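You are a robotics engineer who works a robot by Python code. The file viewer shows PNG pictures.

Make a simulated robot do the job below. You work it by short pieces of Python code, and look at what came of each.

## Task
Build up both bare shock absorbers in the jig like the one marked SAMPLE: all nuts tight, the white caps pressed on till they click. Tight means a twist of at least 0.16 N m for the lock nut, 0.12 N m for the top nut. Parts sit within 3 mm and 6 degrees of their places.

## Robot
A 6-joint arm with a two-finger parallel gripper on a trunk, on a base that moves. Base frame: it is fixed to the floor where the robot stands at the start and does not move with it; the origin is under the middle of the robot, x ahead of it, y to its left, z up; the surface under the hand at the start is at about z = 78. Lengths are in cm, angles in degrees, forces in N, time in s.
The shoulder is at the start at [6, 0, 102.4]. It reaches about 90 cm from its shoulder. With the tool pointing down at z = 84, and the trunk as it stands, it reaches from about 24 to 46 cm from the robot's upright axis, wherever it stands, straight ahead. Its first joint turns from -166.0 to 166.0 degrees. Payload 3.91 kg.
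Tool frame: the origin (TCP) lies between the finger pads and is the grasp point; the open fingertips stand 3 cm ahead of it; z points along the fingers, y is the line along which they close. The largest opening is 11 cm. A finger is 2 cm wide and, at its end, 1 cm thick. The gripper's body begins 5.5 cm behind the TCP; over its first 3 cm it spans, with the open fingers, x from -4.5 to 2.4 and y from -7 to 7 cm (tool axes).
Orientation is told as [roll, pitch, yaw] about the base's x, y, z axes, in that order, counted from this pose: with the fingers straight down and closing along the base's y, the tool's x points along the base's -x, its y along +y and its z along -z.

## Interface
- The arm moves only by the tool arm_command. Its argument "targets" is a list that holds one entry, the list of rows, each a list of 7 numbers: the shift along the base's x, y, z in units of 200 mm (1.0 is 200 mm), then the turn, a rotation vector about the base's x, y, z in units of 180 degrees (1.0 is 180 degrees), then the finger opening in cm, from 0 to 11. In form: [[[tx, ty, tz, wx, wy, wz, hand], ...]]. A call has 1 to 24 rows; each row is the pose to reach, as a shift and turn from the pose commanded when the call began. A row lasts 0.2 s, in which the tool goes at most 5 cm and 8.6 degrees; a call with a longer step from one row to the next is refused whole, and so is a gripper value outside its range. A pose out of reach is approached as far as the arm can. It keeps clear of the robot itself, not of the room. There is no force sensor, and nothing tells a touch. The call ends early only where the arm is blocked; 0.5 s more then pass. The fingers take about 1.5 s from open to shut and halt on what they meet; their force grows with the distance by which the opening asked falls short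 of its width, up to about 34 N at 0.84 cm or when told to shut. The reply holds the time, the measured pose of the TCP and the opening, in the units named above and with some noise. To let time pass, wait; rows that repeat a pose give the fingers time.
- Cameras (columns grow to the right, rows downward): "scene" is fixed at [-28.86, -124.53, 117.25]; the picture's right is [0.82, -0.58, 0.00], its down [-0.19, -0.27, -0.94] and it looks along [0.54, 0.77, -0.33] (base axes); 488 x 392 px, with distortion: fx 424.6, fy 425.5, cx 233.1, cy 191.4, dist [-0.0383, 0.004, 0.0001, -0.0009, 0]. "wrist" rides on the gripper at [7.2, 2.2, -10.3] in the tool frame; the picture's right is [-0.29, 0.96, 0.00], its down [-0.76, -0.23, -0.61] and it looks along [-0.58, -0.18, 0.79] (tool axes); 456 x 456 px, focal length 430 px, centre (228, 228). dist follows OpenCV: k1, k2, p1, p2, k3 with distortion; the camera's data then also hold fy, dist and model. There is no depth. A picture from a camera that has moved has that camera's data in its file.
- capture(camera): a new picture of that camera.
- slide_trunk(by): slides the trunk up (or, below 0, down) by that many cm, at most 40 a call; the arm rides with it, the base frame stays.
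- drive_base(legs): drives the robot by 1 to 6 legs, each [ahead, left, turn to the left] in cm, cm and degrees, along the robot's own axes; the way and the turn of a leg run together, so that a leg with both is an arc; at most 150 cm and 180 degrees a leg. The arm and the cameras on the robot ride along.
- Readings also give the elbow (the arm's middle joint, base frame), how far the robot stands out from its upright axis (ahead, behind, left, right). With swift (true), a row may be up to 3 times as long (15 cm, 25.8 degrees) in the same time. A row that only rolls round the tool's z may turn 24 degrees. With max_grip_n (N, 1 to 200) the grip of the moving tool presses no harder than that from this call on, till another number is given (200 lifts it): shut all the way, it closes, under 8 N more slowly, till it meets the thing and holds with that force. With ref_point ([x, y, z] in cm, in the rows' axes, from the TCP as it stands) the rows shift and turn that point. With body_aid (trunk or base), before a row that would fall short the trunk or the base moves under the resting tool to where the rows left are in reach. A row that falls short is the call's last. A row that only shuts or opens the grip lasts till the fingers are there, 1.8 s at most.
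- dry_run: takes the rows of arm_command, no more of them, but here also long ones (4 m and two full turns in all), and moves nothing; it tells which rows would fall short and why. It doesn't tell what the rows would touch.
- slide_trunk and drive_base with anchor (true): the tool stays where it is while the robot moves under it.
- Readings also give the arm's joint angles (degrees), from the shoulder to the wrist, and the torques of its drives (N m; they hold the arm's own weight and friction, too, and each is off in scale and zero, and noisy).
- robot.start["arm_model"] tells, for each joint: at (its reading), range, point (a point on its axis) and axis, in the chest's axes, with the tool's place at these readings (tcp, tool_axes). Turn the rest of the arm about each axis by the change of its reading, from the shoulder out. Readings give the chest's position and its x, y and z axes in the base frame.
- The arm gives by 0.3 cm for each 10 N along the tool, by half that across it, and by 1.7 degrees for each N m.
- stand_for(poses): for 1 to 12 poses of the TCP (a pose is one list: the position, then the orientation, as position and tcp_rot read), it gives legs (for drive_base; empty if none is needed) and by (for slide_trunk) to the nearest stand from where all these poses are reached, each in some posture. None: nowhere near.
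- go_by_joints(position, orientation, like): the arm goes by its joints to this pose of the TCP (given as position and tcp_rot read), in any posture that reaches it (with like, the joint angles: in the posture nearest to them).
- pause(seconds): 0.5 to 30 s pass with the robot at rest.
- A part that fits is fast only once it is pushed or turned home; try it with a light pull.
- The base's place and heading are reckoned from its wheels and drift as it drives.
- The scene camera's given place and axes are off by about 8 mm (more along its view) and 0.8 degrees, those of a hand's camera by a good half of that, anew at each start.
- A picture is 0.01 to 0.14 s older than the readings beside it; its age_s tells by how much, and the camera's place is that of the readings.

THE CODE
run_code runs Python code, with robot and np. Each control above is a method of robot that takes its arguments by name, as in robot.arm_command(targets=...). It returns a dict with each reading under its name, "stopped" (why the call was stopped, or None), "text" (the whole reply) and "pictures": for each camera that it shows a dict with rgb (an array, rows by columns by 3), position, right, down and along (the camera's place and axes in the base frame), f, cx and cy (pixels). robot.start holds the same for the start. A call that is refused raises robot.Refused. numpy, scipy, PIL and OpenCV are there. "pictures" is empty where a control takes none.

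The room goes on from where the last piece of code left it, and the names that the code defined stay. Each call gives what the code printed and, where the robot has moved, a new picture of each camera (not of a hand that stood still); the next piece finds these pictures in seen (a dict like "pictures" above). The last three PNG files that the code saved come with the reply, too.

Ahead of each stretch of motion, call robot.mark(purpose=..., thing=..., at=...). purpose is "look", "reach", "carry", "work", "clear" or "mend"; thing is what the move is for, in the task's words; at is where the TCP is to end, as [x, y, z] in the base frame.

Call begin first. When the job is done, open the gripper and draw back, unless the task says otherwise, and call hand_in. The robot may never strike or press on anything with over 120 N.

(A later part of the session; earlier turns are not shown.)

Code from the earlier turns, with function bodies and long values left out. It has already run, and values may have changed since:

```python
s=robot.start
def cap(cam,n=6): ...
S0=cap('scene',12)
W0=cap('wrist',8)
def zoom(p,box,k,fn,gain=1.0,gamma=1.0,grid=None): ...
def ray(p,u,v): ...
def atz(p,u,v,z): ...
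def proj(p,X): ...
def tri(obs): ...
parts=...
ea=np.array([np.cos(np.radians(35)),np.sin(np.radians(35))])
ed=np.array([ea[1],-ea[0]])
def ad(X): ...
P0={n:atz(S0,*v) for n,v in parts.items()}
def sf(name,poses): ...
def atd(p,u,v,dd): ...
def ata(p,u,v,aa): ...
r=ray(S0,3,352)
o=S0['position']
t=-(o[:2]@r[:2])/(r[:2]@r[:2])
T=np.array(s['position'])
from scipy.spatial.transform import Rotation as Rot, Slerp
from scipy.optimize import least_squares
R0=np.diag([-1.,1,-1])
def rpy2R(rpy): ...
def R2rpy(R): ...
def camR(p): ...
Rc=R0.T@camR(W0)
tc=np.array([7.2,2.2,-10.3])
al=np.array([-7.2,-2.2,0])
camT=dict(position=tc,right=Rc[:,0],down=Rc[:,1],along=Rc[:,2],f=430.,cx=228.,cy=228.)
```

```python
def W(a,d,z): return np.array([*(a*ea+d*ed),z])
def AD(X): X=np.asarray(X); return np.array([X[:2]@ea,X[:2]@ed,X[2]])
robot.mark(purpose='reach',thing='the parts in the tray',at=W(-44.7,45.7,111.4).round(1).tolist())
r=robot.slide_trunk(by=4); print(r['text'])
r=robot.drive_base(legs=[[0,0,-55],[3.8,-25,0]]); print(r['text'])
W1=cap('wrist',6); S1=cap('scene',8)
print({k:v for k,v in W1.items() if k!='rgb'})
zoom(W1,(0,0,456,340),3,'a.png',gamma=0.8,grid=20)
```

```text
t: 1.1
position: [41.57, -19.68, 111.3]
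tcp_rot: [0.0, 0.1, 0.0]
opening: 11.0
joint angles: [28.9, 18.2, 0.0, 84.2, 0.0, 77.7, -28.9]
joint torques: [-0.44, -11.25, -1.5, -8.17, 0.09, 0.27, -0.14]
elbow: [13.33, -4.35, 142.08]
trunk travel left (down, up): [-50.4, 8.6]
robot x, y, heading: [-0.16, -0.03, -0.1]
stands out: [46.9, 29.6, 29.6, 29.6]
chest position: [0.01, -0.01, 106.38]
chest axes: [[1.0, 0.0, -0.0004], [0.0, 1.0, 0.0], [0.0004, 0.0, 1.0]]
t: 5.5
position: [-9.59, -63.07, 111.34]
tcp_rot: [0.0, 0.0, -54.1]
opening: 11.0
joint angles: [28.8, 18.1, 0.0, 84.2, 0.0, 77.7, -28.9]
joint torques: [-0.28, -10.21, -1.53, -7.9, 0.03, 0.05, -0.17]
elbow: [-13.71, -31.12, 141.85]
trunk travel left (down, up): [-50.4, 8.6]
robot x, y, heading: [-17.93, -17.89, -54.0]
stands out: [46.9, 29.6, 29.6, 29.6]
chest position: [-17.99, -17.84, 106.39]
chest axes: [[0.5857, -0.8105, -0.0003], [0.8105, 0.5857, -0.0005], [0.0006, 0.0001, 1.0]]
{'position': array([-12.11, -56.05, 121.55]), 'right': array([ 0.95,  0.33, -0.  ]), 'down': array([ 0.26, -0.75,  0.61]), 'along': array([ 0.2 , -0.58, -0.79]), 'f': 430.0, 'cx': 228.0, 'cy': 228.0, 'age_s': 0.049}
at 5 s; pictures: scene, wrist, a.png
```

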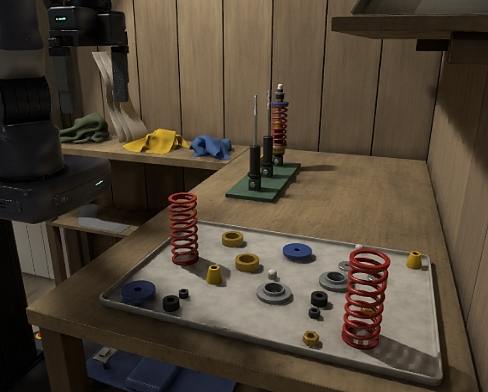

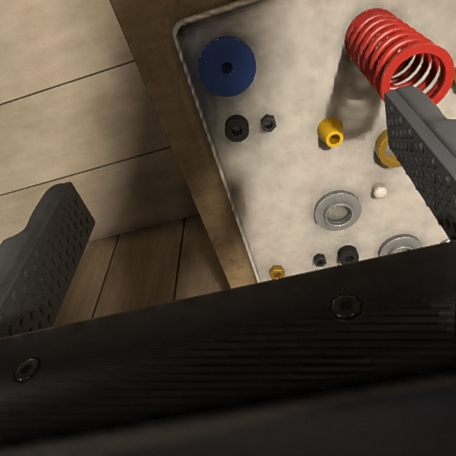

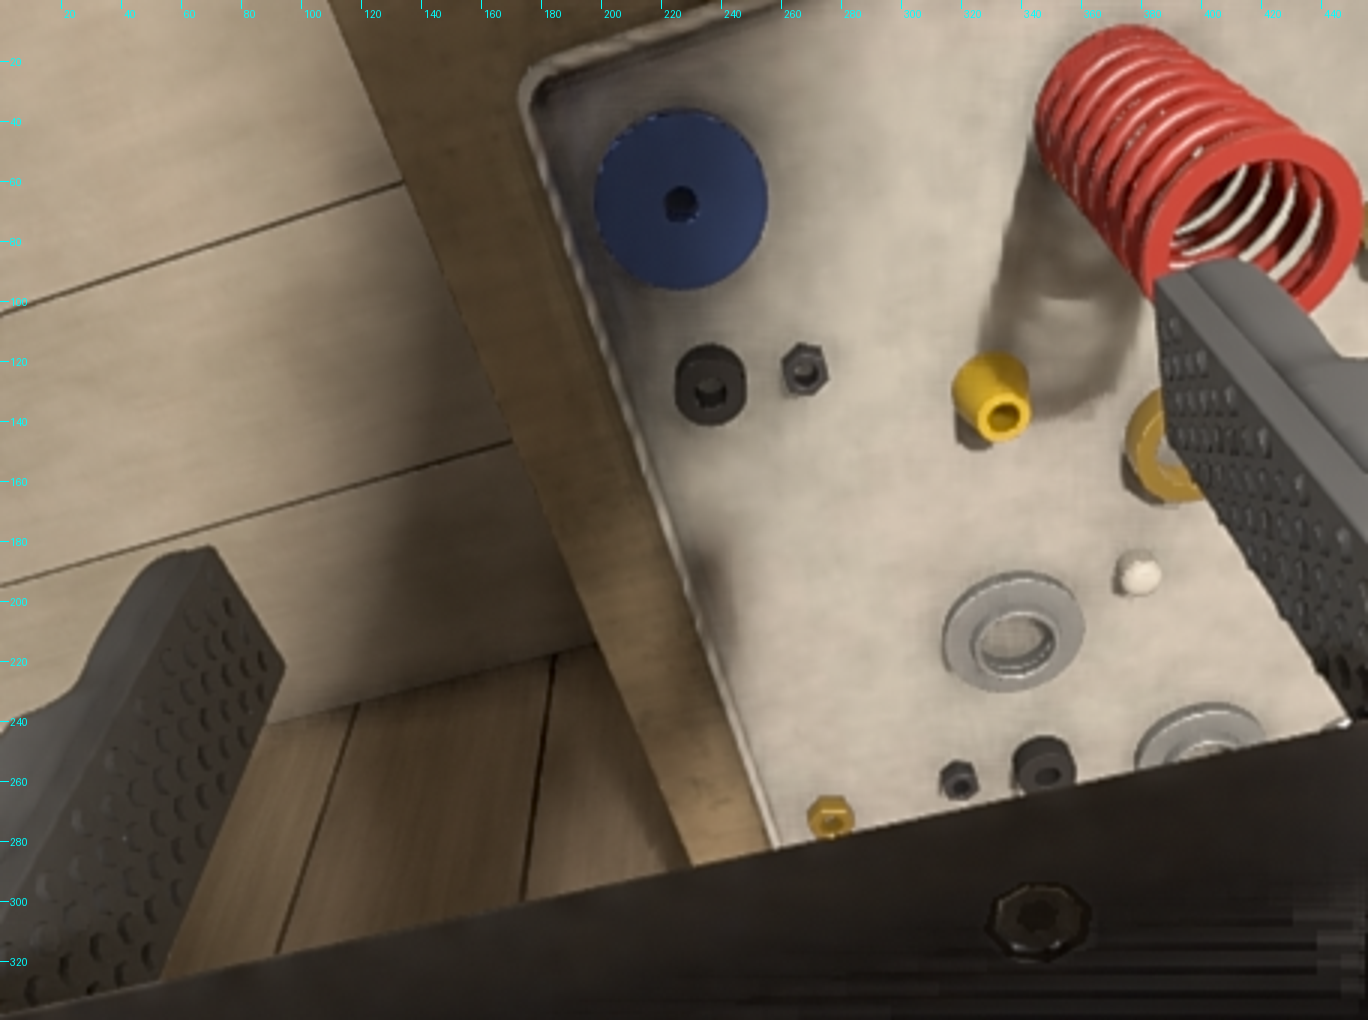

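```python
np.set_printoptions(precision=4)
print({k:v for k,v in W1.items() if k!='rgb'})
np.set_printoptions(precision=2)
zoom(W1,(190,25,360,155),8,'a.png',gamma=0.55,grid=10)
zoom(W1,(260,175,430,290),8,'b.png',gamma=0.8,grid=10)
zoom(S0,(110,185,330,320),7,'c.png',gamma=0.7,grid=10)
```

```text
{'position': array([-12.11, -56.05, 121.55]), 'right': array([ 0.9453,  0.3264, -0.0011]), 'down': array([ 0.2597, -0.7501,  0.6082]), 'along': array([ 0.1977, -0.5752, -0.7938]), 'f': 430.0, 'cx': 228.0, 'cy': 228.0, 'age_s': 0.049}
at 5 s; pictures: a.png, b.png, c.png
```

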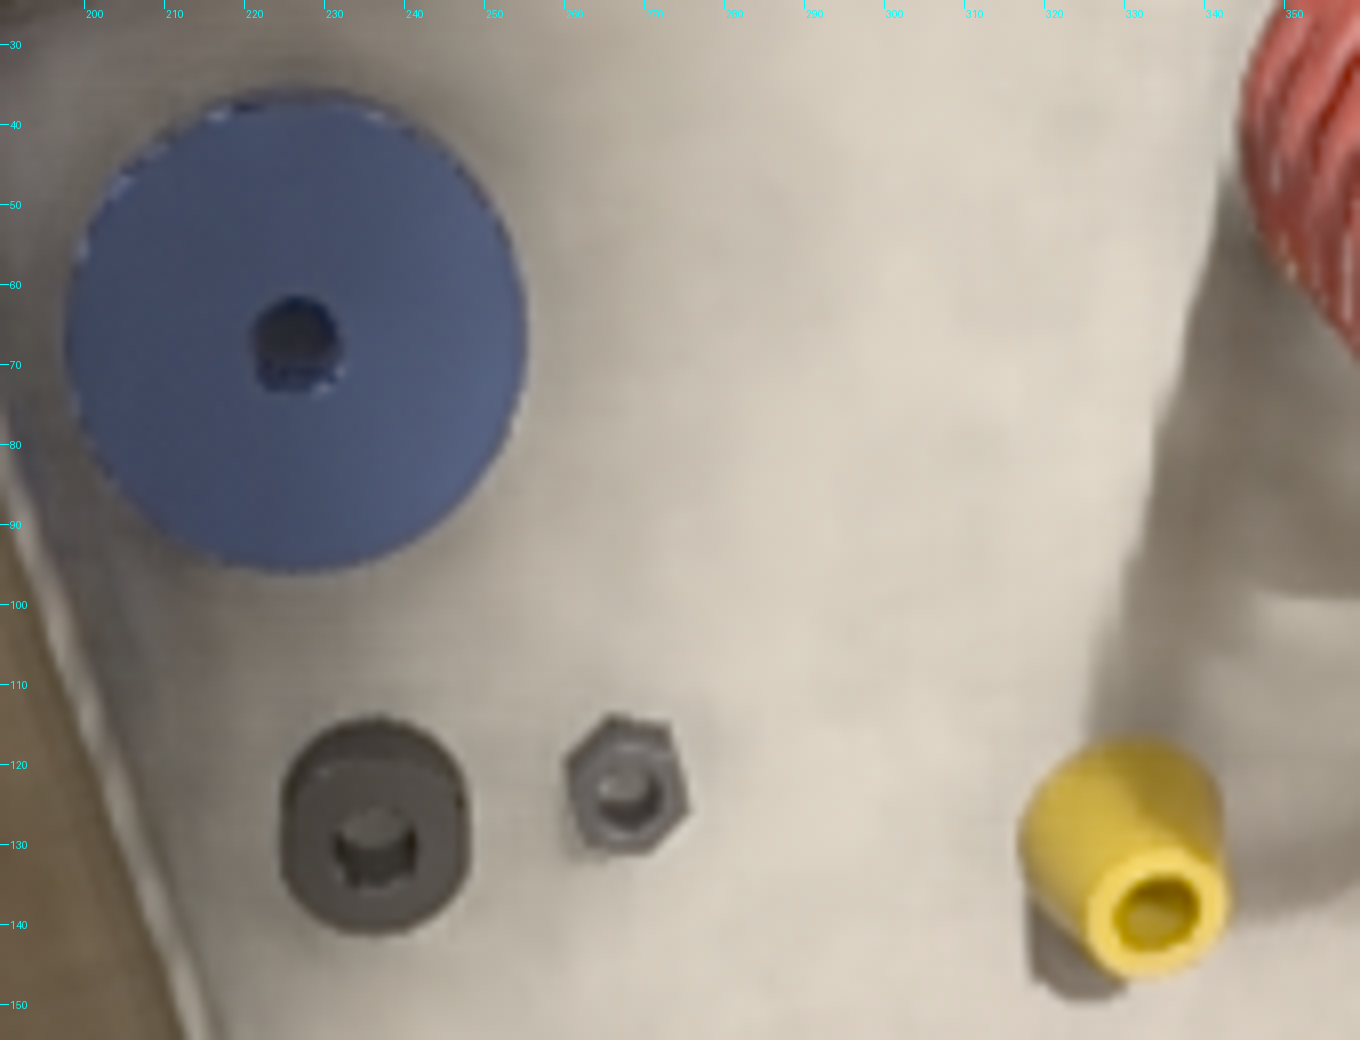

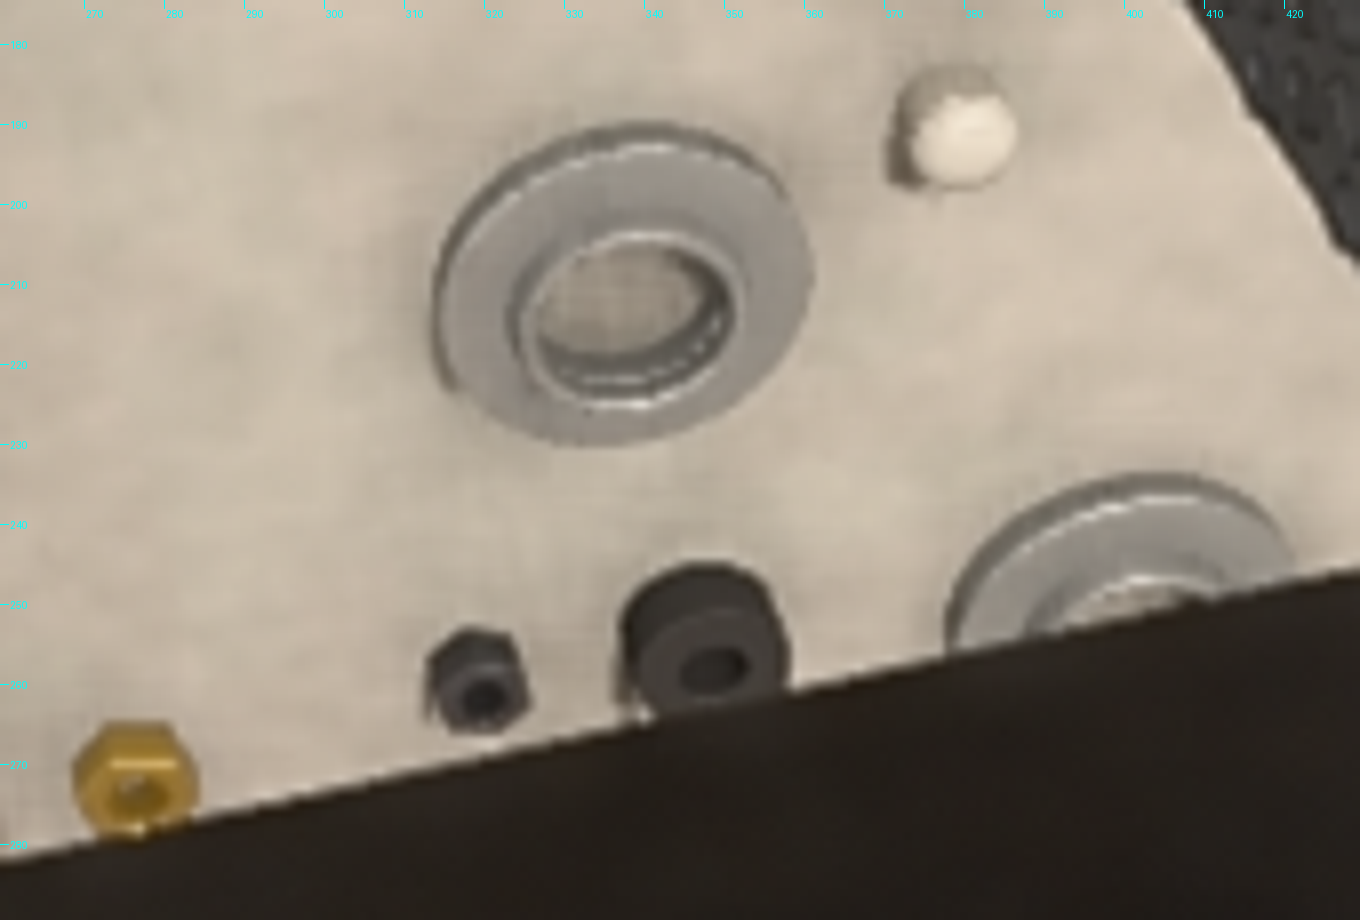

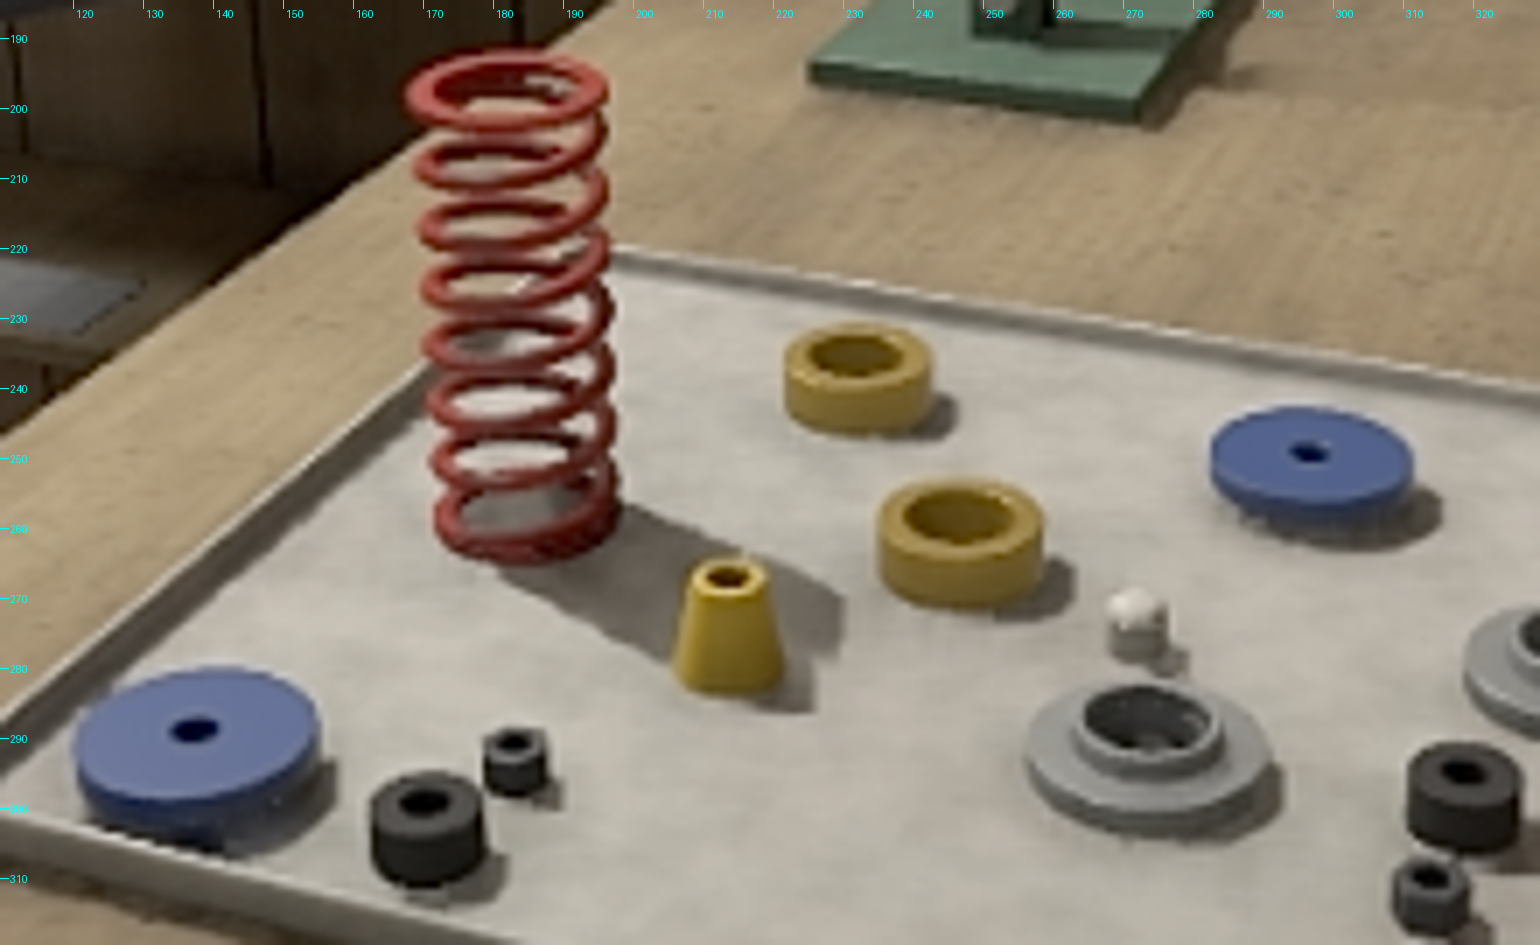

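```python
# nominal mount: right has no z part
al=Rc[:,2].copy(); az=np.arctan2(2.2,7.2); el=np.radians(37.4)
al=np.array([-np.sin(el)*np.cos(az),-np.sin(el)*np.sin(az),np.cos(el)]); rt=np.array([-np.sin(az),np.cos(az),0]); 
RcN=np.array([rt,np.cross(al,rt),al]).T
def toolpose(p):
    R=camR(p)@RcN.T; return np.array(p['position'])-R@tc,R
for p in (W0,W1): t_,R_=toolpose(p); print(t_,R2rpy(R_))
CAL=dict(m=np.zeros(6),s=np.zeros(6),o=np.zeros(3))
def rv(v): return Rot.from_rotvec(np.radians(v)).as_matrix()
def mk(p,pos,R):
    q=dict(p); q['position']=pos; q['right'],q['down'],q['along']=R.T; return q
def odo(pos,R,o):
    Z=rv([0,0,o[2]]); c=np.array([-18,-18,0.]); return Z@(pos-c)+c+[o[0],o[1],0],Z@R
def cw(p,C=None):
    C=C or CAL
    if 'dist' in p:
        pos,R=odo(np.array(p['position'])+camR(p)@C['s'][:3],camR(p)@rv(C['s'][3:]),C['o']); return mk(p,pos,R)
    t,R=toolpose(p); pos=t+R@(tc+C['m'][:3]); Rr=R@RcN@rv(C['m'][3:])
    if p.get('pre'): pos,Rr=odo(pos,Rr,C['o'])
    return mk(p,pos,Rr)
def ct(C=None):
    C=C or CAL
    return mk(dict(f=430.,cx=228.,cy=228.),tc+C['m'][:3],RcN@rv(C['m'][3:]))
W0['pre']=True
V={'S':S0,'W0':W0,'W1':W1}
OBS=[]
def add(view,**kw):
    for n,uv in kw.items():
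        OBS[:]=[o for o in OBS if not(o[0]==view and o[1]==n)]; OBS.append((view,n,np.array(uv,float)))
add('W1',blue1=(226.6,67.6),bush1=(236.4,130.1),tn1=(268.1,124),cone1=(334.1,138.5),seat1=(337.9,214.5),cap1=(380.1,191.4),tn2=(319.9,261.8),bush2=(348.6,258.3),ln1=(276.8,273.9),springA=(416.8,76.5))
add('S',springA=(181.9,197.1),ring1=(231.8,235.2),ring2=(246.5,258.4),cone1=(213.5,266.9),blue1=(137.4,288.8),blue2=(296.5,249.1),bush1=(170.2,299.2),tn1=(182.9,290.5),seat1=(273.4,286.9),bush2=(318.6,294.8),tn2=(313.8,309.8),cap1=(271.9,270.6),ln1=(310.4,334.9),cone2=(414.6,252.9),seat2=(335.2,276),springB=(369.3,257.3),w1=(346.5,264.4),cap2=(358.2,245))
add('S',bodyM=(267.6,136.3),boltM=(265,171),boltS=(275.8,160.3),jigc=(300.3,163),tipM=(268.5,90.3),tipN=(255,94.8),bodyN=(254.6,145.6))
add('W0',bodyM=(91,187.8),boltM=(102.3,115.8),boltS=(212.8,188.8),jigc=(306.8,173.8))
FING=[((1,-5.5,3),(70.3,181.2)),((-1,-5.5,3),(94.8,221.8)),((1,5.5,3),(383.6,93.3)),((-1,5.5,3),(388.3,146.5))]
PT={n:X.copy() for n,X in P0.items()}
PT['springA'][2]=PT['springB'][2]=90
PT.update(bodyM=W(21,53,91),boltM=W(19,53,81),boltS=W(31,53,81),jigc=W(38,47,79),tipM=W(21,53,103),tipN=W(9,53,103),bodyN=W(9,53,91))
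ZOF={'ring':1.5,'cone':2.5,'bush':1.4,'tn':1.0,'ln':1.0,'seat':1.2,'blue':1.4,'cap':1.3,'w':0.3}
def bundle(show=True):
    names=sorted({o[1] for o in OBS})
    x0=np.concatenate([CAL['m'],CAL['s'],CAL['o']]+[PT[n] for n in names])
    def un(x): return dict(m=x[:6],s=x[6:12],o=x[12:15]),{n:x[15+3*i:18+3*i] for i,n in enumerate(names)}
    def f(x,det=False):
        C,P=un(x); cams={k:cw(p,C) for k,p in V.items()}; r=[];D=[]
        for v,n,uv in OBS:
            e=proj(cams[v],P[n])[0]-uv; r+=list(e/(0.35 if v[0]=='S' else 0.6)); D.append((v,n,e))
        for X,uv in FING:
            e=proj(ct(C),X)[0]-uv; r+=list(e/1.0); D.append(('F',X,e))
        r+=list(C['m'][:3]/.3)+list(C['m'][3:]/.35)+list(C['s'][:3]/.8)+list(C['s'][3:]/.6)+list(C['o']/[.7,.7,.8])
        for a,b in [('ring1','ring2'),('cone1','cone2'),('bush1','bush2'),('tn1','tn2'),('ln1','ln2'),('seat1','seat2'),('blue1','blue2'),('cap1','cap2'),('w1','w2'),('springA','springB'),('tipM','tipN'),('bodyM','bodyN'),('boltM','boltS')]:
            if a in P and b in P: r.append((P[a][2]-P[b][2])/.02)
        for a,b in [('tipM','bodyM'),('tipN','bodyN')]: r+=list((P[a]-P[b])[:2]/.02)
        r.append(((P['bodyM']-P['bodyN'])[:2]@ed)/.4); r.append(((P['bodyM']-P['bodyN'])[:2]@ea-12)/.5)
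        for n in names:
            k=n[:-1]
            if k in ZOF: r.append((P[n][2]-ZOF[k]-(P['bush1'][2]-ZOF['bush']))/.25)
        r.append((P['bush1'][2]-79.7)/.7)
        return D if det else np.array(r)
    so=least_squares(f,x0,loss='soft_l1',f_scale=2.); C,P=un(so.x); CAL.update(C); PT.update(P)
    cov=np.linalg.pinv(so.jac.T@so.jac); sd=np.sqrt(np.diag(cov))
    if show:
        print('cost',so.cost,CAL,'sd m',sd[:6])
        for i,n in enumerate(names): print(n,AD(P[n]),sd[15+3*i:18+3*i])
        print([(v,n,e.round(1).tolist()) for v,n,e in f(so.x,True) if np.abs(e).max()>0.8])
bundle()
```

```text
[ 41.55 -19.58 107.38] [0.11 0.03 0.1 ]
[ -9.66 -63.18 111.26] [ -0.08  -0.04 -53.96]
cost 206.72892502489788 {'m': array([-0.19,  0.08,  0.05, -0.07, -0.08,  0.1 ]), 's': array([ 1.21,  0.32, -0.08, -0.08, -1.08,  0.15]), 'o': array([-0.52,  0.04,  0.66])} sd m [0.06 0.09 0.06 0.23 0.3  0.18]
blue1 [-45.72  51.33  80.03] [0.14 0.19 0.5 ]
blue2 [-23.53  71.74  80.03] [0.47 0.34 0.5 ]
bodyM [20.93 52.28 91.11] [0.42 0.79 0.37]
bodyN [ 8.84 52.35 91.11] [0.44 0.82 0.37]
boltM [19.16 52.08 81.21] [0.42 0.79 0.46]
boltS [31.46 51.97 81.21] [0.5  0.84 0.46]
bush1 [-46.49  57.69  80.11] [0.17 0.25 0.5 ]
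bush2 [-37.37  78.57  80.11] [0.37 0.39 0.5 ]
cap1 [-32.67  69.62  79.95] [0.35 0.29 0.51]
cap2 [-17.62  82.42  79.95] [0.61 0.38 0.51]
cone1 [-37.06  60.76  81.28] [0.25 0.23 0.49]
cone2 [-20.1   92.39  81.27] [0.68 0.46 0.49]
jigc [39.64 46.24 77.46] [0.59 0.89 0.6 ]
ln1 [-46.78  79.25  79.73] [0.31 0.45 0.5 ]
ring1 [-22.48  58.24  80.21] [0.43 0.45 0.53]
ring2 [-30.52  64.27  80.21] [0.38 0.39 0.53]
seat1 [-37.73  71.39  80.1 ] [0.32 0.32 0.5 ]
seat2 [-30.91  80.08  80.1 ] [0.45 0.39 0.5 ]
springA [-31.95  52.51  90.87] [0.22 0.12 0.39]
springB [-43.3   85.51  90.87] [0.45 0.49 0.39]
tipM [ 20.93  52.28 104.07] [0.42 0.79 0.34]
tipN [  8.85  52.35 104.07] [0.44 0.82 0.34]
tn1 [-43.19  58.1   79.74] [0.19 0.24 0.5 ]
tn2 [-40.97  78.56  79.74] [0.34 0.41 0.5 ]
w1 [-24.3   81.16  79.01] [0.62 0.5  0.56]
[('S', 'jigc', [-34.0, 0.4]), ('W0', 'jigc', [-0.1, 0.9]), ('F', (-1, -5.5, 3), [1.5, 1.7]), ('F', (1, 5.5, 3), [-0.5, -1.6])]
at 5 s; pictures: none, as the robot has not moved
```

```python
OBS[:]=[o for o in OBS if o[1]!='jigc']
bundle()
import time
print(seen['wrist']['position'],seen['wrist']['along'])
for i in range(3):
    q=robot.capture(camera='wrist')['pictures']['wrist']; print(q['position'],q['along'].round(4).tolist(),q['age_s']); time.sleep(0.3)
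print(r.keys())
def Rz(a): return rv([0,0,a])
def Ry(a): return rv([0,a,0])
CH=dict(p=np.array([-17.96,-17.86,106.39]),h=-54.05)
U=np.array([-3.0,36.42]); F=np.array([3.0,33.62]); LT=20.5
def fk(q):
    R1=Rz(CH['h']-q[0]); sh=CH['p']+Rz(CH['h'])@[5.96,0,0]
    e=sh+R1@Ry(q[1])@[U[0],0,U[1]]; R3=R1@Ry(q[1]+q[2]); w=e+R3@[F[0],0,F[1]]
    R=R3@Rz(q[3])@Ry(q[4])@Rz(q[5]); return w+LT*R[:,2],R,e,w
def ik(p,R,qp=None):
    sh=CH['p']+Rz(CH['h'])@[5.96,0,0]; w=p-LT*R[:,2]-sh
    j1=(CH['h']-np.degrees(np.arctan2(w[1],w[0]))+180)%360-180; rr=np.hypot(w[0],w[1]); D=np.hypot(rr,w[2])
    lu,lf=np.linalg.norm(U),np.linalg.norm(F); c=np.clip((D*D-lu*lu-lf*lf)/(2*lu*lf),-1,1); b=np.arccos(c)
    pu=np.arctan2(rr,w[2])-np.arctan2(lf*np.sin(b),lu+lf*np.cos(b))
    j2=np.degrees(pu-np.arctan2(U[0],U[1])); j4=np.degrees(pu+b-np.arctan2(F[0],F[1]))-j2
    M=(Rz(CH['h']-j1)@Ry(j2+j4)).T@R
    a,b_,c_=Rot.from_matrix(M).as_euler('ZYZ',degrees=True)
    sols=[np.array([a,b_,c_]),np.array([a+180,-b_,c_+180])]
    ref=np.array(qp[3:]) if qp is not None else np.array([0,60,0])
    sols=[np.array([(s_[0]-ref[0]+180)%360-180+ref[0],s_[1],(s_[2]-ref[2]+180)%360-180+ref[2]]) for s_ in sols]
    s_=min(sols,key=lambda s_:np.abs(s_-ref).sum()); return np.array([j1,j2,j4,*s_]),D
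q=[28.8,18.1,84.2,0,77.7,-28.9]; print(fk(q)[0],R2rpy(fk(q)[1]),ik(*toolpose(W1)))
```

```text
cost 11.63676953408168 {'m': array([-0.23,  0.06,  0.02,  0.09, -0.04, -0.04]), 's': array([ 0.18,  0.49, -0.15, -0.05, -0.57,  0.2 ]), 'o': array([-0.5 , -0.01,  1.09])} sd m [0.06 0.09 0.06 0.22 0.3  0.18]
blue1 [-45.7   51.25  80.04] [0.14 0.19 0.5 ]
blue2 [-23.49  71.59  80.04] [0.47 0.34 0.5 ]
bodyM [21.29 52.05 91.  ] [0.41 0.79 0.38]
bodyN [ 9.2  52.12 91.  ] [0.44 0.82 0.38]
boltM [19.49 51.86 81.06] [0.41 0.79 0.46]
boltS [31.85 51.64 81.06] [0.49 0.84 0.46]
bush1 [-46.46  57.59  80.12] [0.16 0.25 0.49]
bush2 [-37.31  78.39  80.12] [0.37 0.38 0.49]
cap1 [-32.63  69.46  79.95] [0.34 0.28 0.5 ]
cap2 [-17.54  82.25  79.95] [0.61 0.38 0.5 ]
cone1 [-37.04  60.64  81.27] [0.24 0.22 0.49]
cone2 [-20.    92.21  81.27] [0.68 0.45 0.49]
ln1 [-46.71  79.06  79.73] [0.3  0.44 0.5 ]
ring1 [-22.48  58.14  80.22] [0.42 0.45 0.52]
ring2 [-30.5   64.14  80.22] [0.38 0.39 0.52]
seat1 [-37.69  71.23  80.11] [0.31 0.32 0.5 ]
seat2 [-30.85  79.9   80.1 ] [0.45 0.38 0.5 ]
springA [-31.94  52.42  90.84] [0.22 0.12 0.39]
springB [-43.22  85.29  90.84] [0.45 0.48 0.39]
tipM [ 21.29  52.05 103.98] [0.41 0.79 0.34]
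tipN [  9.2   52.12 103.99] [0.44 0.82 0.34]
tn1 [-43.16  58.    79.75] [0.18 0.23 0.5 ]
tn2 [-40.9   78.38  79.75] [0.34 0.4  0.5 ]
w1 [-24.23  80.98  79.02] [0.62 0.5  0.55]
[('F', (-1, -5.5, 3), [1.3, 1.4]), ('F', (1, 5.5, 3), [-0.3, -1.3]), ('F', (-1, 5.5, 3), [-0.2, 1.1])]
[-12.11 -56.05 121.55] [ 0.2  -0.58 -0.79]
[-12.11 -56.05 121.55] [0.1977, -0.5752, -0.7938] 0.049
[-12.11 -56.05 121.55] [0.1977, -0.5752, -0.7938] 0.049
[-12.11 -56.05 121.55] [0.1977, -0.5752, -0.7938] 0.049
dict_keys(['stopped', 'text', 't', 'position', 'tcp_rot', 'opening', 'joint angles', 'joint torques', 'elbow', 'trunk travel left (down, up)', 'robot x, y, heading', 'stands out', 'chest position', 'chest axes', 'pictures'])
[ -9.4  -63.04 111.35] [  0.     0.   -53.95] (array([ 29.16,  18.26,  84.15,  -0.05,  77.51, -29.24]), np.float64(48.00374962514963))
at 5 s; pictures: none, as the robot has not moved
```

```python
def ori(psi,tilt): return Rz(-55+psi)@Ry(-tilt)@R0
# state: [a,d,z of point G, psi, tilt, opening]; G is a point in the tool frame
G=np.array([0,0,3.])
def tcp_of(st,g=None):
    g=G if g is None else np.array(g,float); R=ori(st[3],st[4]); return W(*st[:3])-R@g,R
def state_of(p,psi,tilt,op,g=None):
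    g=G if g is None else np.array(g,float); return np.array([*AD(p+ori(psi,tilt)@g),psi,tilt,op])
CMD=dict(p=np.array([-9.58,-63.09,111.33]),psi=0.9,tilt=0.,op=11.)
QJ=np.array([28.8,18.1,84.2,0,77.7,-28.9])
def cur(g=None): return state_of(CMD['p'],CMD['psi'],CMD['tilt'],CMD['op'],g)
def plan(wps,g=None,v=4.2,w=7.5,blend=4.,st0=None,ease=True):
    P=[cur(g) if st0 is None else np.array(st0,float)]+[np.array(x,float) for x in wps]
    def L(a,b):
        pa,Ra=tcp_of(a,g);pb,Rb=tcp_of(b,g)
        return max(np.linalg.norm(pa-pb)/v,np.hypot(a[3]-b[3],a[4]-b[4])/w,1e-6)
    D=[P[0]]
    for i in range(1,len(P)-1):
        la=np.linalg.norm((P[i]-P[i-1])[:3]);lb=np.linalg.norm((P[i+1]-P[i])[:3])
        b=blend[i-1] if hasattr(blend,'__len__') else blend
        A=P[i]+(P[i-1]-P[i])*min(.5,b/max(la,1e-6));B=P[i]+(P[i+1]-P[i])*min(.5,b/max(lb,1e-6))
        D+=[D[-1]+(A-D[-1])*t for t in np.linspace(0,1,20)[1:]]
        D+=[(1-t)**2*A+2*t*(1-t)*P[i]+t*t*B for t in np.linspace(0,1,12)[1:]]
    D+=[D[-1]+(P[-1]-D[-1])*t for t in np.linspace(0,1,20)[1:]]
    D=np.array(D); s_=np.r_[0,np.cumsum([L(a,b) for a,b in zip(D[:-1],D[1:])])]; T=s_[-1]
    if ease and T>1.2:
        n=int(np.ceil(T+1.6)); st=np.minimum(1,np.minimum((np.arange(n)+1)*.45,(n-np.arange(n))*.33))
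        while st.sum()<T: n+=1; st=np.minimum(1,np.minimum((np.arange(n)+1)*.45,(n-np.arange(n))*.33))
    else: st=np.ones(max(1,int(np.ceil(T))))
    u=np.cumsum(st)/st.sum()*T
    return np.array([[np.interp(x,s_,D[:,k]) for k in range(6)] for x in u])
def sim(sts,g=None,q=None,show=True):
    q=QJ.copy() if q is None else q; out=[]
    for st in sts:
        p,R=tcp_of(st,g); q2,D=ik(p,R,q); out.append(np.r_[q2,D,np.abs(q2-q).max()]); q=q2
    out=np.array(out)
    if show=='all':
        for st,o in zip(sts,out): print(st.round(1),o.round(0))
    elif show: print(len(sts),'rows; q end',out[-1,:6].round(0),'min',out[:,:6].min(0).round(0),'max',out[:,:6].max(0).round(0),'min|J6|',np.abs(out[:,4]).min().round(0),'reach',out[:,6].max().round(1),'step',out[:,7].max().round(0))
    return q
def rows_of(sts,g=None):
    Rc_=ori(CMD['psi'],CMD['tilt']); rows=[]
    for st in sts:
        p,R=tcp_of(st,g)
        if abs(st[4]-CMD['tilt'])<1e-6: w_=np.array([0,0,st[3]-CMD['psi']])
        else: w_=np.degrees(Rot.from_matrix(R@Rc_.T).as_rotvec())
        rows.append([float(x) for x in [*((p-CMD['p'])/20),*(w_/180),np.clip(st[5],0,11)]])
    return rows
LOG=[]
def run(sts,g=None,quiet=False,**kw):
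    global QJ,LAST
    sts=np.atleast_2d(np.array(sts,float))
    for i in range(0,len(sts),24):
        part=sts[i:i+24]; r=robot.arm_command(targets=[rows_of(part,g)],**kw); LAST=r
        j=r['joint angles']; QJ=np.array([j[0],j[1],j[3],j[4],j[5],j[6]])
        p,R=tcp_of(part[-1],g); CMD.update(p=p,psi=part[-1][3],tilt=part[-1][4],op=part[-1][5])
        Rm=rpy2R(r['tcp_rot']); e=AD(np.array(r['position'])-p); er=AD(np.degrees(Rot.from_matrix(Rm@R.T).as_rotvec()))
        ec=None
        if 'wrist' in r['pictures']:
            t_,R_=toolpose(r['pictures']['wrist']); ec=AD(t_-p); erc=AD(np.degrees(Rot.from_matrix(R_@R.T).as_rotvec()))
        LOG.append(dict(t=r['t'],st=part[-1].copy(),p=p,e=e,er=er,ec=ec,q=QJ.copy(),tq=np.array(r['joint torques']),op=r['opening']))
        if not quiet or r['stopped']:
            print('t',r['t'],'G',cur(g)[:5],'err',e,'cam',ec,'rot',er,erc if ec is not None else '','open',r['opening'],'chest z',r['chest position'][2]); print('   q',QJ,'tq',r['joint torques'])
        if r['stopped']: print('STOPPED',r['stopped'],r['text']); raise RuntimeError('stopped')
    return r
def dry(sts,g=None):
    print('dry:',robot.dry_run(targets=[rows_of(sts[:24],g)])['text'])
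def mark(purpose,thing,st,g=None): robot.mark(purpose=purpose,thing=thing,at=tcp_of(st,g)[0].round(1).tolist())
GC=np.array([1,0,3.])
h1=[-22.5,58.1,85.5,-28,42,6]
p1=plan([[-24,55,99,-28,25,6.5],h1],GC,blend=6); q=sim(p1,GC,show='all'); dry(p1,GC)
p2=plan([[-22.5,58.1,79,-28,42,6]],GC,st0=h1); q=sim(p2,GC,q)
p3=plan([[-22.5,58.1,90,-28,42,6],[-5,54,106.5,-10,42,6],[9.2,52.1,106.5,0,42,6]],GC,st0=p2[-1]); q=sim(p3,GC,q,show='all')
p4=plan([[9.2,52.1,84,0,42,6]],GC,st0=p3[-1]); q=sim(p4,GC,q)
```

```text
[-42.5  45.9 107.6  -1.3   1.9  10.7] [ 27.  17.  86.   1.  75. -25.  47.   4.]
[-39.4  47.4 106.2  -5.7   5.7  10. ] [ 23.  16.  91.   2.  68. -17.  45.   8.]
[-36.1  49.1 104.6 -10.6  10.    9.2] [18. 15. 95.  1. 60. -6. 43. 10.]
[-32.7  50.7 103.1 -15.4  14.1   8.5] [11. 15. 98. -2. 52.  6. 41. 12.]
[-29.4  52.3 101.5 -20.2  18.2   7.7] [  5.  17. 100.  -7.  46.  21.  40.  15.]
[-26.4  53.9  99.6 -24.5  22.6   7. ] [ -2.  19. 102. -16.  39.  38.  39.  18.]
[-24.3  55.3  96.6 -27.2  27.6   6.5] [ -7.  24. 104. -30.  33.  58.  38.  20.]
[-23.3  56.4  93.  -28.   32.6   6.3] [-10.  29. 107. -50.  26.  82.  37.  24.]
[-22.9  57.2  89.2 -28.   37.3   6.1] [-12.  36. 109. -77.  24. 111.  36.  29.]
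[-22.6  57.8  86.7 -28.   40.4   6. ] [-14.  41. 109. -94.  26. 129.  36.  19.]
[-22.5  58.1  85.5 -28.   42.    6. ] [ -14.   44.  109. -101.   28.  137.   36.    8.]
dry: every row is in reach
4 rows; q end [ -14.   55.  107. -116.   31.  155.] min [ -14.   46.  107. -116.   28.  141.] max [ -14.   55.  109. -104.   31.  155.] min|J6| 28.0 reach 37.0 step 7.0
[-22.5  58.1  80.8 -28.   42.    6. ] [ -14.   52.  108. -113.   30.  151.   37.    4.]
[-22.5  58.1  84.3 -28.   42.    6. ] [ -14.   46.  109. -104.   28.  141.   36.   10.]
[-22.3  58.   88.2 -27.7  42.    6. ] [-15.  39. 109. -93.  27. 128.  36.  13.]
[-20.6  57.6  91.7 -26.   42.    6. ] [-17.  34. 109. -82.  28. 116.  36.  12.]
[-17.8  57.   94.5 -23.1  42.    6. ] [-21.  29. 109. -73.  29. 107.  36.   9.]
[-14.9  56.3  97.1 -20.2  42.    6. ] [-24.  26. 108. -65.  32.  99.  36.   8.]
[-12.1  55.7  99.8 -17.3  42.    6. ] [-28.  22. 106. -59.  34.  91.  37.   7.]
[ -9.2  55.  102.5 -14.3  42.    6. ] [-32.  20. 104. -53.  38.  85.  39.   6.]
[ -6.3  54.3 105.  -11.4  42.    6. ] [-35.  18. 101. -49.  41.  80.  40.   5.]
[ -2.6  53.7 106.4  -8.3  42.    6. ] [-40.  18.  97. -47.  44.  78.  42.   4.]
[  1.4  53.1 106.5  -5.5  42.    6. ] [-44.  21.  94. -46.  45.  78.  43.   4.]
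[  5.3  52.6 106.5  -2.8  42.    6. ] [-47.  23.  90. -46.  47.  78.  45.   4.]
[  7.9  52.3 106.5  -0.9  42.    6. ] [-50.  25.  88. -45.  48.  77.  46.   3.]
[  9.2  52.1 106.5   0.   42.    6. ] [-51.  26.  86. -45.  48.  77.  47.   1.]
8 rows; q end [-51.  51.  94. -81.  32. 123.] min [-51.  28.  88. -81.  32.  80.] max [-51.  51.  94. -47.  46. 123.] min|J6| 32.0 reach 46.4 step 8.0
at 5 s; pictures: scene, wrist
```

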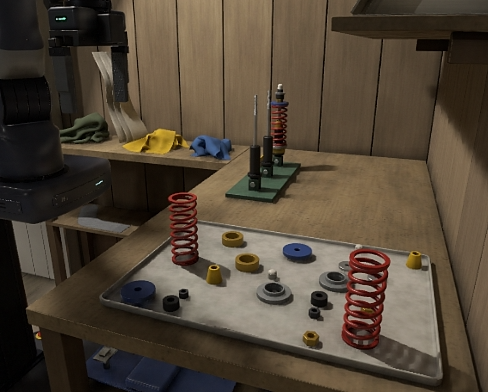

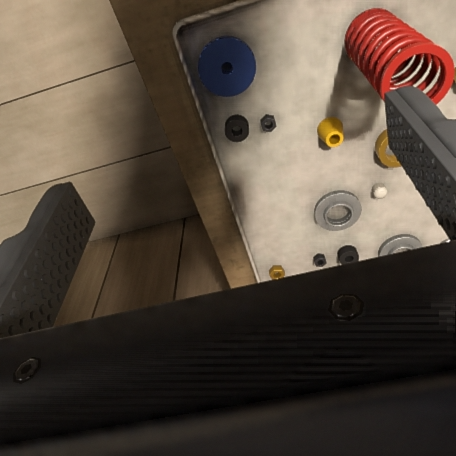

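```python
m1=[-24.3,55.2,98,-27,24,6.5]
mark('reach','gold ring for the first shock absorber',[-22.5,58.1,79,-28,42,6],GC)
r=run(plan([m1],GC),GC)
V['W2']=cap('wrist',5)
def marks(view,names=None,k=3,box=(0,0,456,340),fn='a.png',gamma=0.8):
    from PIL import ImageDraw
    p=V[view] if isinstance(view,str) else view
    im=zoom(p,box,k,None,gamma=gamma,grid=20 if k<5 else 10); d=ImageDraw.Draw(im); c=cw(p)
    for n in (names or PT):
        if (PT[n]-c['position'])@c['along']<1: continue
        u,v=proj(c,PT[n])[0]; X,Y=(u-box[0]+.5)*k,(v-box[1]+.5)*k
        d.line([X-4,Y,X+4,Y],fill=(0,255,0)); d.line([X,Y-4,X,Y+4],fill=(0,255,0)); d.text((X+8,Y+8),n,fill=(0,255,0))
    im.save(fn)
marks('W2')
```

```text
t 7.6 G [-24.3  55.2  98.  -27.   24. ] err [-0.16  0.05  0.11] cam None rot [-0.09 -0.05  0.  ]  open 6.46 chest z 106.39
   q [ -5.8  22.5 101.5 -21.7  37.6  48.8] tq [-0.2, -11.71, -1.49, -6.48, -0.03, -0.24, -0.19]
at 8 s; pictures: scene, wrist, a.png
```

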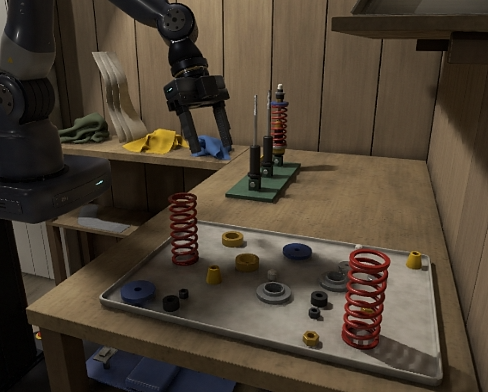

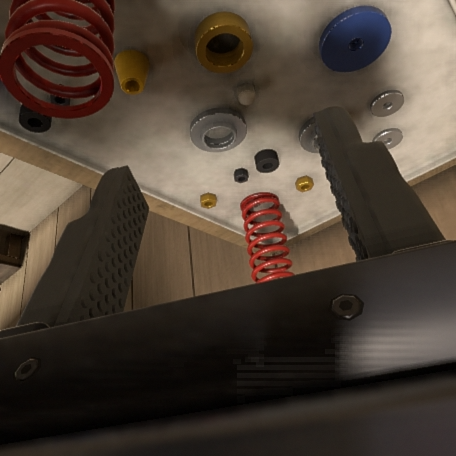

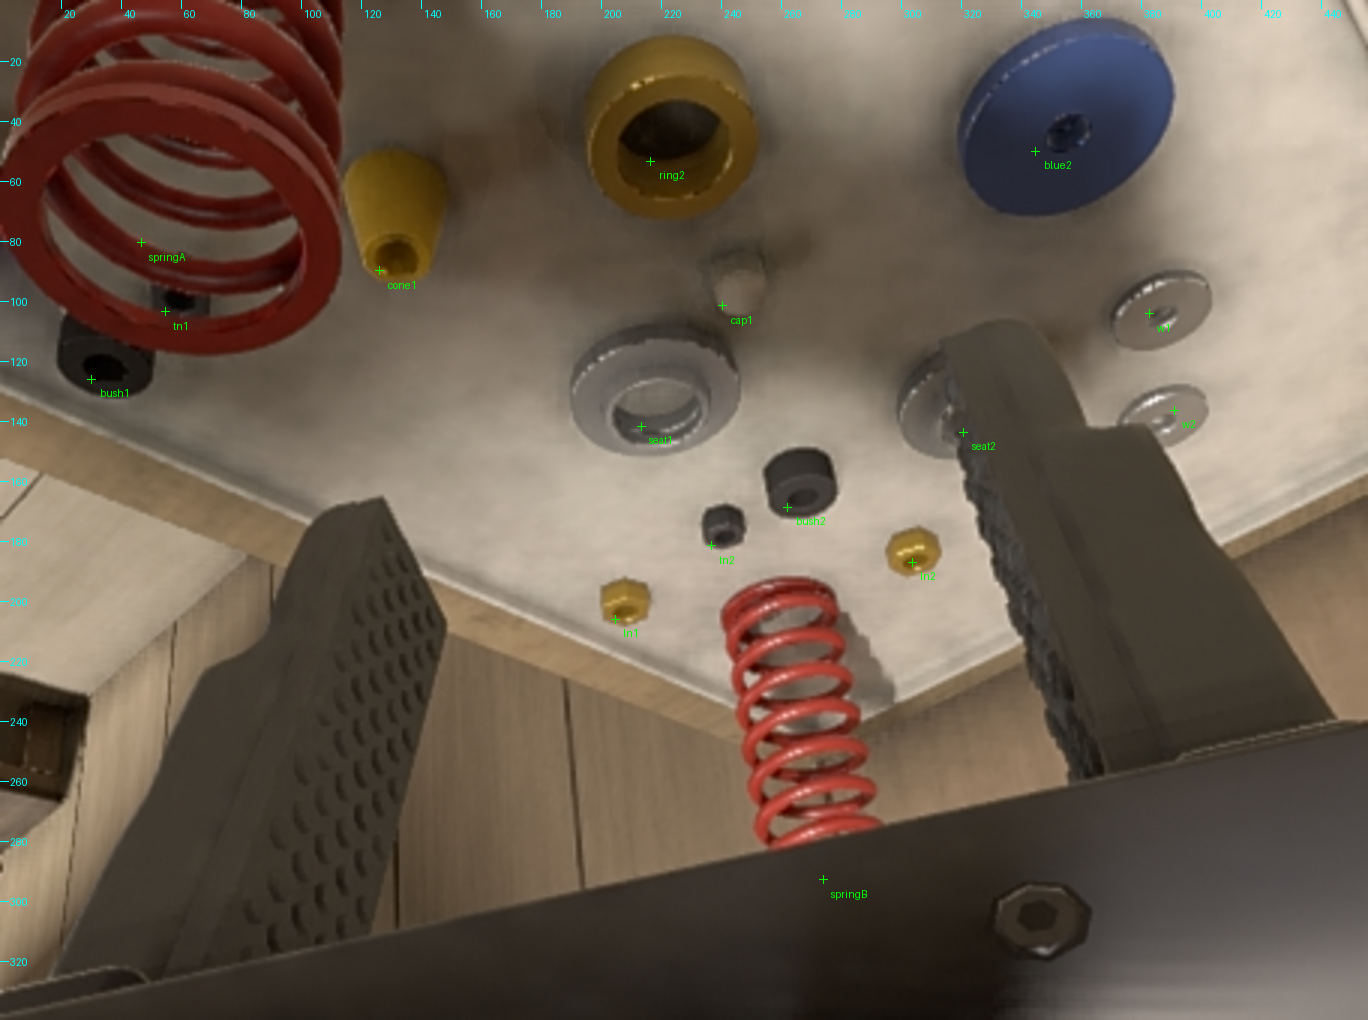

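```python
add('W2',ring2=(223.9,48.6),blue2=(355.2,43.5),cone1=(131.5,85.2),seat1=(218.5,137.2),bush1=(34.5,122.2),bush2=(267.2,164.8),tn2=(241.2,178.5),ln1=(208.2,203.2),ln2=(303.8,186.8),w1=(387.2,104.5),w2=(387.2,139.5),springA=(56.8,75.3),tn1=(59.5,99.2))
FING+=[((1,-3.24,3),(127.2,165.2)),((-1,-3.24,3),(148.6,208.8)),((1,3.24,3),(313.3,113.2))]
t_,R_=toolpose(V['W2']); print(AD(t_-CMD['p']),AD(np.degrees(Rot.from_matrix(R_@ori(CMD['psi'],CMD['tilt']).T).as_rotvec())))
# bundle with per-view pose noise
DV={}
def cw(p,C=None,dv=None):
    C=C or CAL
    if 'dist' in p:
        pos,R=odo(np.array(p['position'])+camR(p)@C['s'][:3],camR(p)@rv(C['s'][3:]),C['o']); return mk(p,pos,R)
    t,R=p['tool'] if 'tool' in p else toolpose(p)
    dv=p.get('dv') if dv is None else dv
    if dv is not None: t=t+dv[:3]; R=rv(dv[3:])@R
    pos=t+R@(tc+C['m'][:3]); Rr=R@RcN@rv(C['m'][3:])
    if p.get('pre'): pos,Rr=odo(pos,Rr,C['o'])
    return mk(p,pos,Rr)
PAIRS=[('ring1','ring2'),('cone1','cone2'),('bush1','bush2'),('tn1','tn2'),('ln1','ln2'),('seat1','seat2'),('blue1','blue2'),('cap1','cap2'),('w1','w2'),('springA','springB'),('tipM','tipN'),('bodyM','bodyN'),('boltM','boltS')]
def bundle(show=True):
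    names=sorted({o[1] for o in OBS}); vs=[k for k in V if k[0]=='W' and any(o[0]==k for o in OBS)]; n0=15+6*len(vs)
    x0=np.concatenate([CAL['m'],CAL['s'],CAL['o']]+[V[k].get('dv',np.zeros(6)) for k in vs]+[PT[n] for n in names])
    def un(x): return dict(m=x[:6],s=x[6:12],o=x[12:15]),{n:x[n0+3*i:n0+3+3*i] for i,n in enumerate(names)},{k:x[15+6*i:21+6*i] for i,k in enumerate(vs)}
    by={k:[o for o in OBS if o[0]==k] for k in V}; by={k:v for k,v in by.items() if v}
    def f(x,det=False):
        C,P,dv=un(x); r=[];D=[]
        for k,os_ in by.items():
            E=proj(cw(V[k],C,dv.get(k)),[P[o[1]] for o in os_])-[o[2] for o in os_]; r+=list(E.ravel()/(0.35 if k[0]=='S' else 0.6)); D+=[(k,o[1],e) for o,e in zip(os_,E)]
        E=proj(ct(C),[a for a,b in FING])-[b for a,b in FING]; r+=list(E.ravel()/1.2); D+=[('F',a[0],e) for a,e in zip(FING,E)]
        for k in vs: r+=list(dv[k][:3]/.06)+list(dv[k][3:]/.1)
        r+=list(C['m'][:3]/.3)+list(C['m'][3:]/.35)+list(C['s'][:3]/.8)+list(C['s'][3:]/.6)+list(C['o']/[.7,.7,.8])
        for a,b in PAIRS:
            if a in P and b in P: r.append((P[a][2]-P[b][2])/.02)
        for a,b in [('tipM','bodyM'),('tipN','bodyN')]: r+=list((P[a]-P[b])[:2]/.03)
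        r.append(((P['bodyM']-P['bodyN'])[:2]@ed)/.4); r.append(((P['bodyM']-P['bodyN'])[:2]@ea-12)/.5)
        for n in names:
            k=n[:-1]
            if k in ZOF: r.append((P[n][2]-ZOF[k]-(P['bush1'][2]-ZOF['bush']))/.25)
        r.append((P['bush1'][2]-79.7)/.7)
        return D if det else np.array(r)
    so=least_squares(f,x0,loss='soft_l1',f_scale=2.,x_scale=0.3,max_nfev=40); C,P,dv=un(so.x); CAL.update(C); PT.update(P)
    for k in vs: V[k]['dv']=dv[k]
    sd=np.sqrt(np.diag(np.linalg.pinv(so.jac.T@so.jac)))
    if show:
        print('cost',round(so.cost,1),CAL,'sd m',sd[:6])
        for i,n in enumerate(names):
            if show is True or n in show: print(n,AD(P[n]),sd[n0+3*i:n0+3+3*i])
        print('dv',{k:dv[k] for k in vs[-3:]})
        print([(v,n,e.round(1).tolist()) for v,n,e in f(so.x,True) if np.abs(e).max()>1.0])
bundle()
```

```text
[-0.14 -0.13  0.06] [-0.08 -0.07  0.2 ]
cost 18.5 {'m': array([-0.17,  0.01,  0.06, -0.08,  0.18,  0.01]), 's': array([ 0.3 ,  0.45, -0.67, -0.1 , -0.59, -0.1 ]), 'o': array([-0.17, -0.65,  0.73])} sd m [0.05 0.06 0.05 0.18 0.22 0.14]
blue1 [-45.62  51.55  79.42] [0.12 0.13 0.17]
blue2 [-22.74  72.3   79.42] [0.13 0.17 0.17]
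bodyM [20.97 53.03 91.02] [0.41 0.62 0.27]
bodyN [ 8.82 53.05 91.02] [0.44 0.66 0.27]
boltM [19.23 52.88 81.02] [0.41 0.62 0.33]
boltS [31.61 52.74 81.02] [0.47 0.7  0.33]
bush1 [-46.41  57.99  79.54] [0.13 0.14 0.17]
bush2 [-37.02  79.18  79.54] [0.14 0.2  0.17]
cap1 [-32.3   70.11  79.38] [0.14 0.17 0.19]
cap2 [-16.78  83.22  79.38] [0.27 0.26 0.19]
cone1 [-36.82  61.08  80.71] [0.11 0.13 0.17]
cone2 [-19.21  93.39  80.71] [0.29 0.27 0.17]
ln1 [-46.64  79.84  79.16] [0.16 0.22 0.19]
ln2 [-37.02  86.62  79.16] [0.17 0.29 0.19]
ring1 [-21.95  58.63  79.64] [0.18 0.23 0.18]
ring2 [-30.11  64.7   79.64] [0.1  0.14 0.18]
seat1 [-37.42  71.88  79.5 ] [0.13 0.17 0.18]
seat2 [-30.35  80.75  79.5 ] [0.19 0.22 0.18]
springA [-31.68  52.75  90.46] [0.08 0.09 0.12]
springB [-42.97  86.16  90.46] [0.25 0.28 0.12]
tipM [ 20.97  53.03 104.06] [0.41 0.62 0.23]
tipN [  8.82  53.05 104.06] [0.44 0.66 0.23]
tn1 [-43.05  58.4   79.17] [0.12 0.13 0.18]
tn2 [-40.71  79.17  79.17] [0.15 0.21 0.18]
w1 [-24.02  81.95  78.63] [0.16 0.21 0.18]
w2 [-26.31  87.16  78.63] [0.19 0.27 0.19]
dv {'W0': array([-0.  , -0.  , -0.01, -0.01, -0.02, -0.  ]), 'W1': array([ 0.04, -0.01,  0.03,  0.05, -0.03, -0.02]), 'W2': array([-0.03,  0.01, -0.02, -0.01,  0.02, -0.01])}
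[('F', (-1, -5.5, 3), [1.0, 1.7]), ('F', (1, 5.5, 3), [-0.1, -1.0]), ('F', (-1, 5.5, 3), [-0.1, 1.3]), ('F', (-1, -3.24, 3), [1.6, 0.6]), ('F', (1, 3.24, 3), [-1.4, -0.7])]
at 8 s; pictures: none, as the robot has not moved
```

```python
def gpt(tilt,out,up=0.):
    t=np.radians(tilt); return GC+out*np.array([-np.cos(t),0,np.sin(t)])+up*np.array([-np.sin(t),0,-np.cos(t)])
CMD['p']=CMD['p']+W(-0.1,-0.02,0.06)
def look(name,n=5,scene=False):
    p=cap('wrist',n); t_,R_=toolpose(p); Rm=ori(CMD['psi'],CMD['tilt'])
    ec=AD(t_-CMD['p']); erc=AD(np.degrees(Rot.from_matrix(R_@Rm.T).as_rotvec())); LOG[-1]['ec']=ec; LOG[-1]['erc']=erc
    # average the two noisy pose readings
    p['tool']=(CMD['p']+W(*((ec+LOG[-1]['e'])/2)), rv(W(*((erc+LOG[-1]['er'])/2)))@Rm); p['cmd']=dict(CMD); p['op']=LOG[-1]['op']
    print(name,'cam-cmd',ec,erc); V[name]=p
    if scene: V['S'+name]=cap('scene',8)
    return p
g=gpt(42,0.25)
a,d,_=AD(PT['ring1'])
r=run(plan([[a,d,82.5,-28,42,6]],g),g)
look('W3'); marks('W3')
```

```text
t 10.1 G [-21.95  58.63  82.5  -28.    42.  ] err [ 0.13 -0.07  0.05] cam None rot [0.18 0.09 0.2 ]  open 6.05 chest z 106.39
   q [ -15.4   48.9  107.2 -106.4   28.9  144.5] tq [-0.48, -15.76, -1.16, -3.22, -0.12, 0.7, -0.16]
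W3 cam-cmd [ 0.1  -0.15 -0.02] [ 0.13 -0.    0.21]
at 10 s; pictures: scene, wrist, a.png
```

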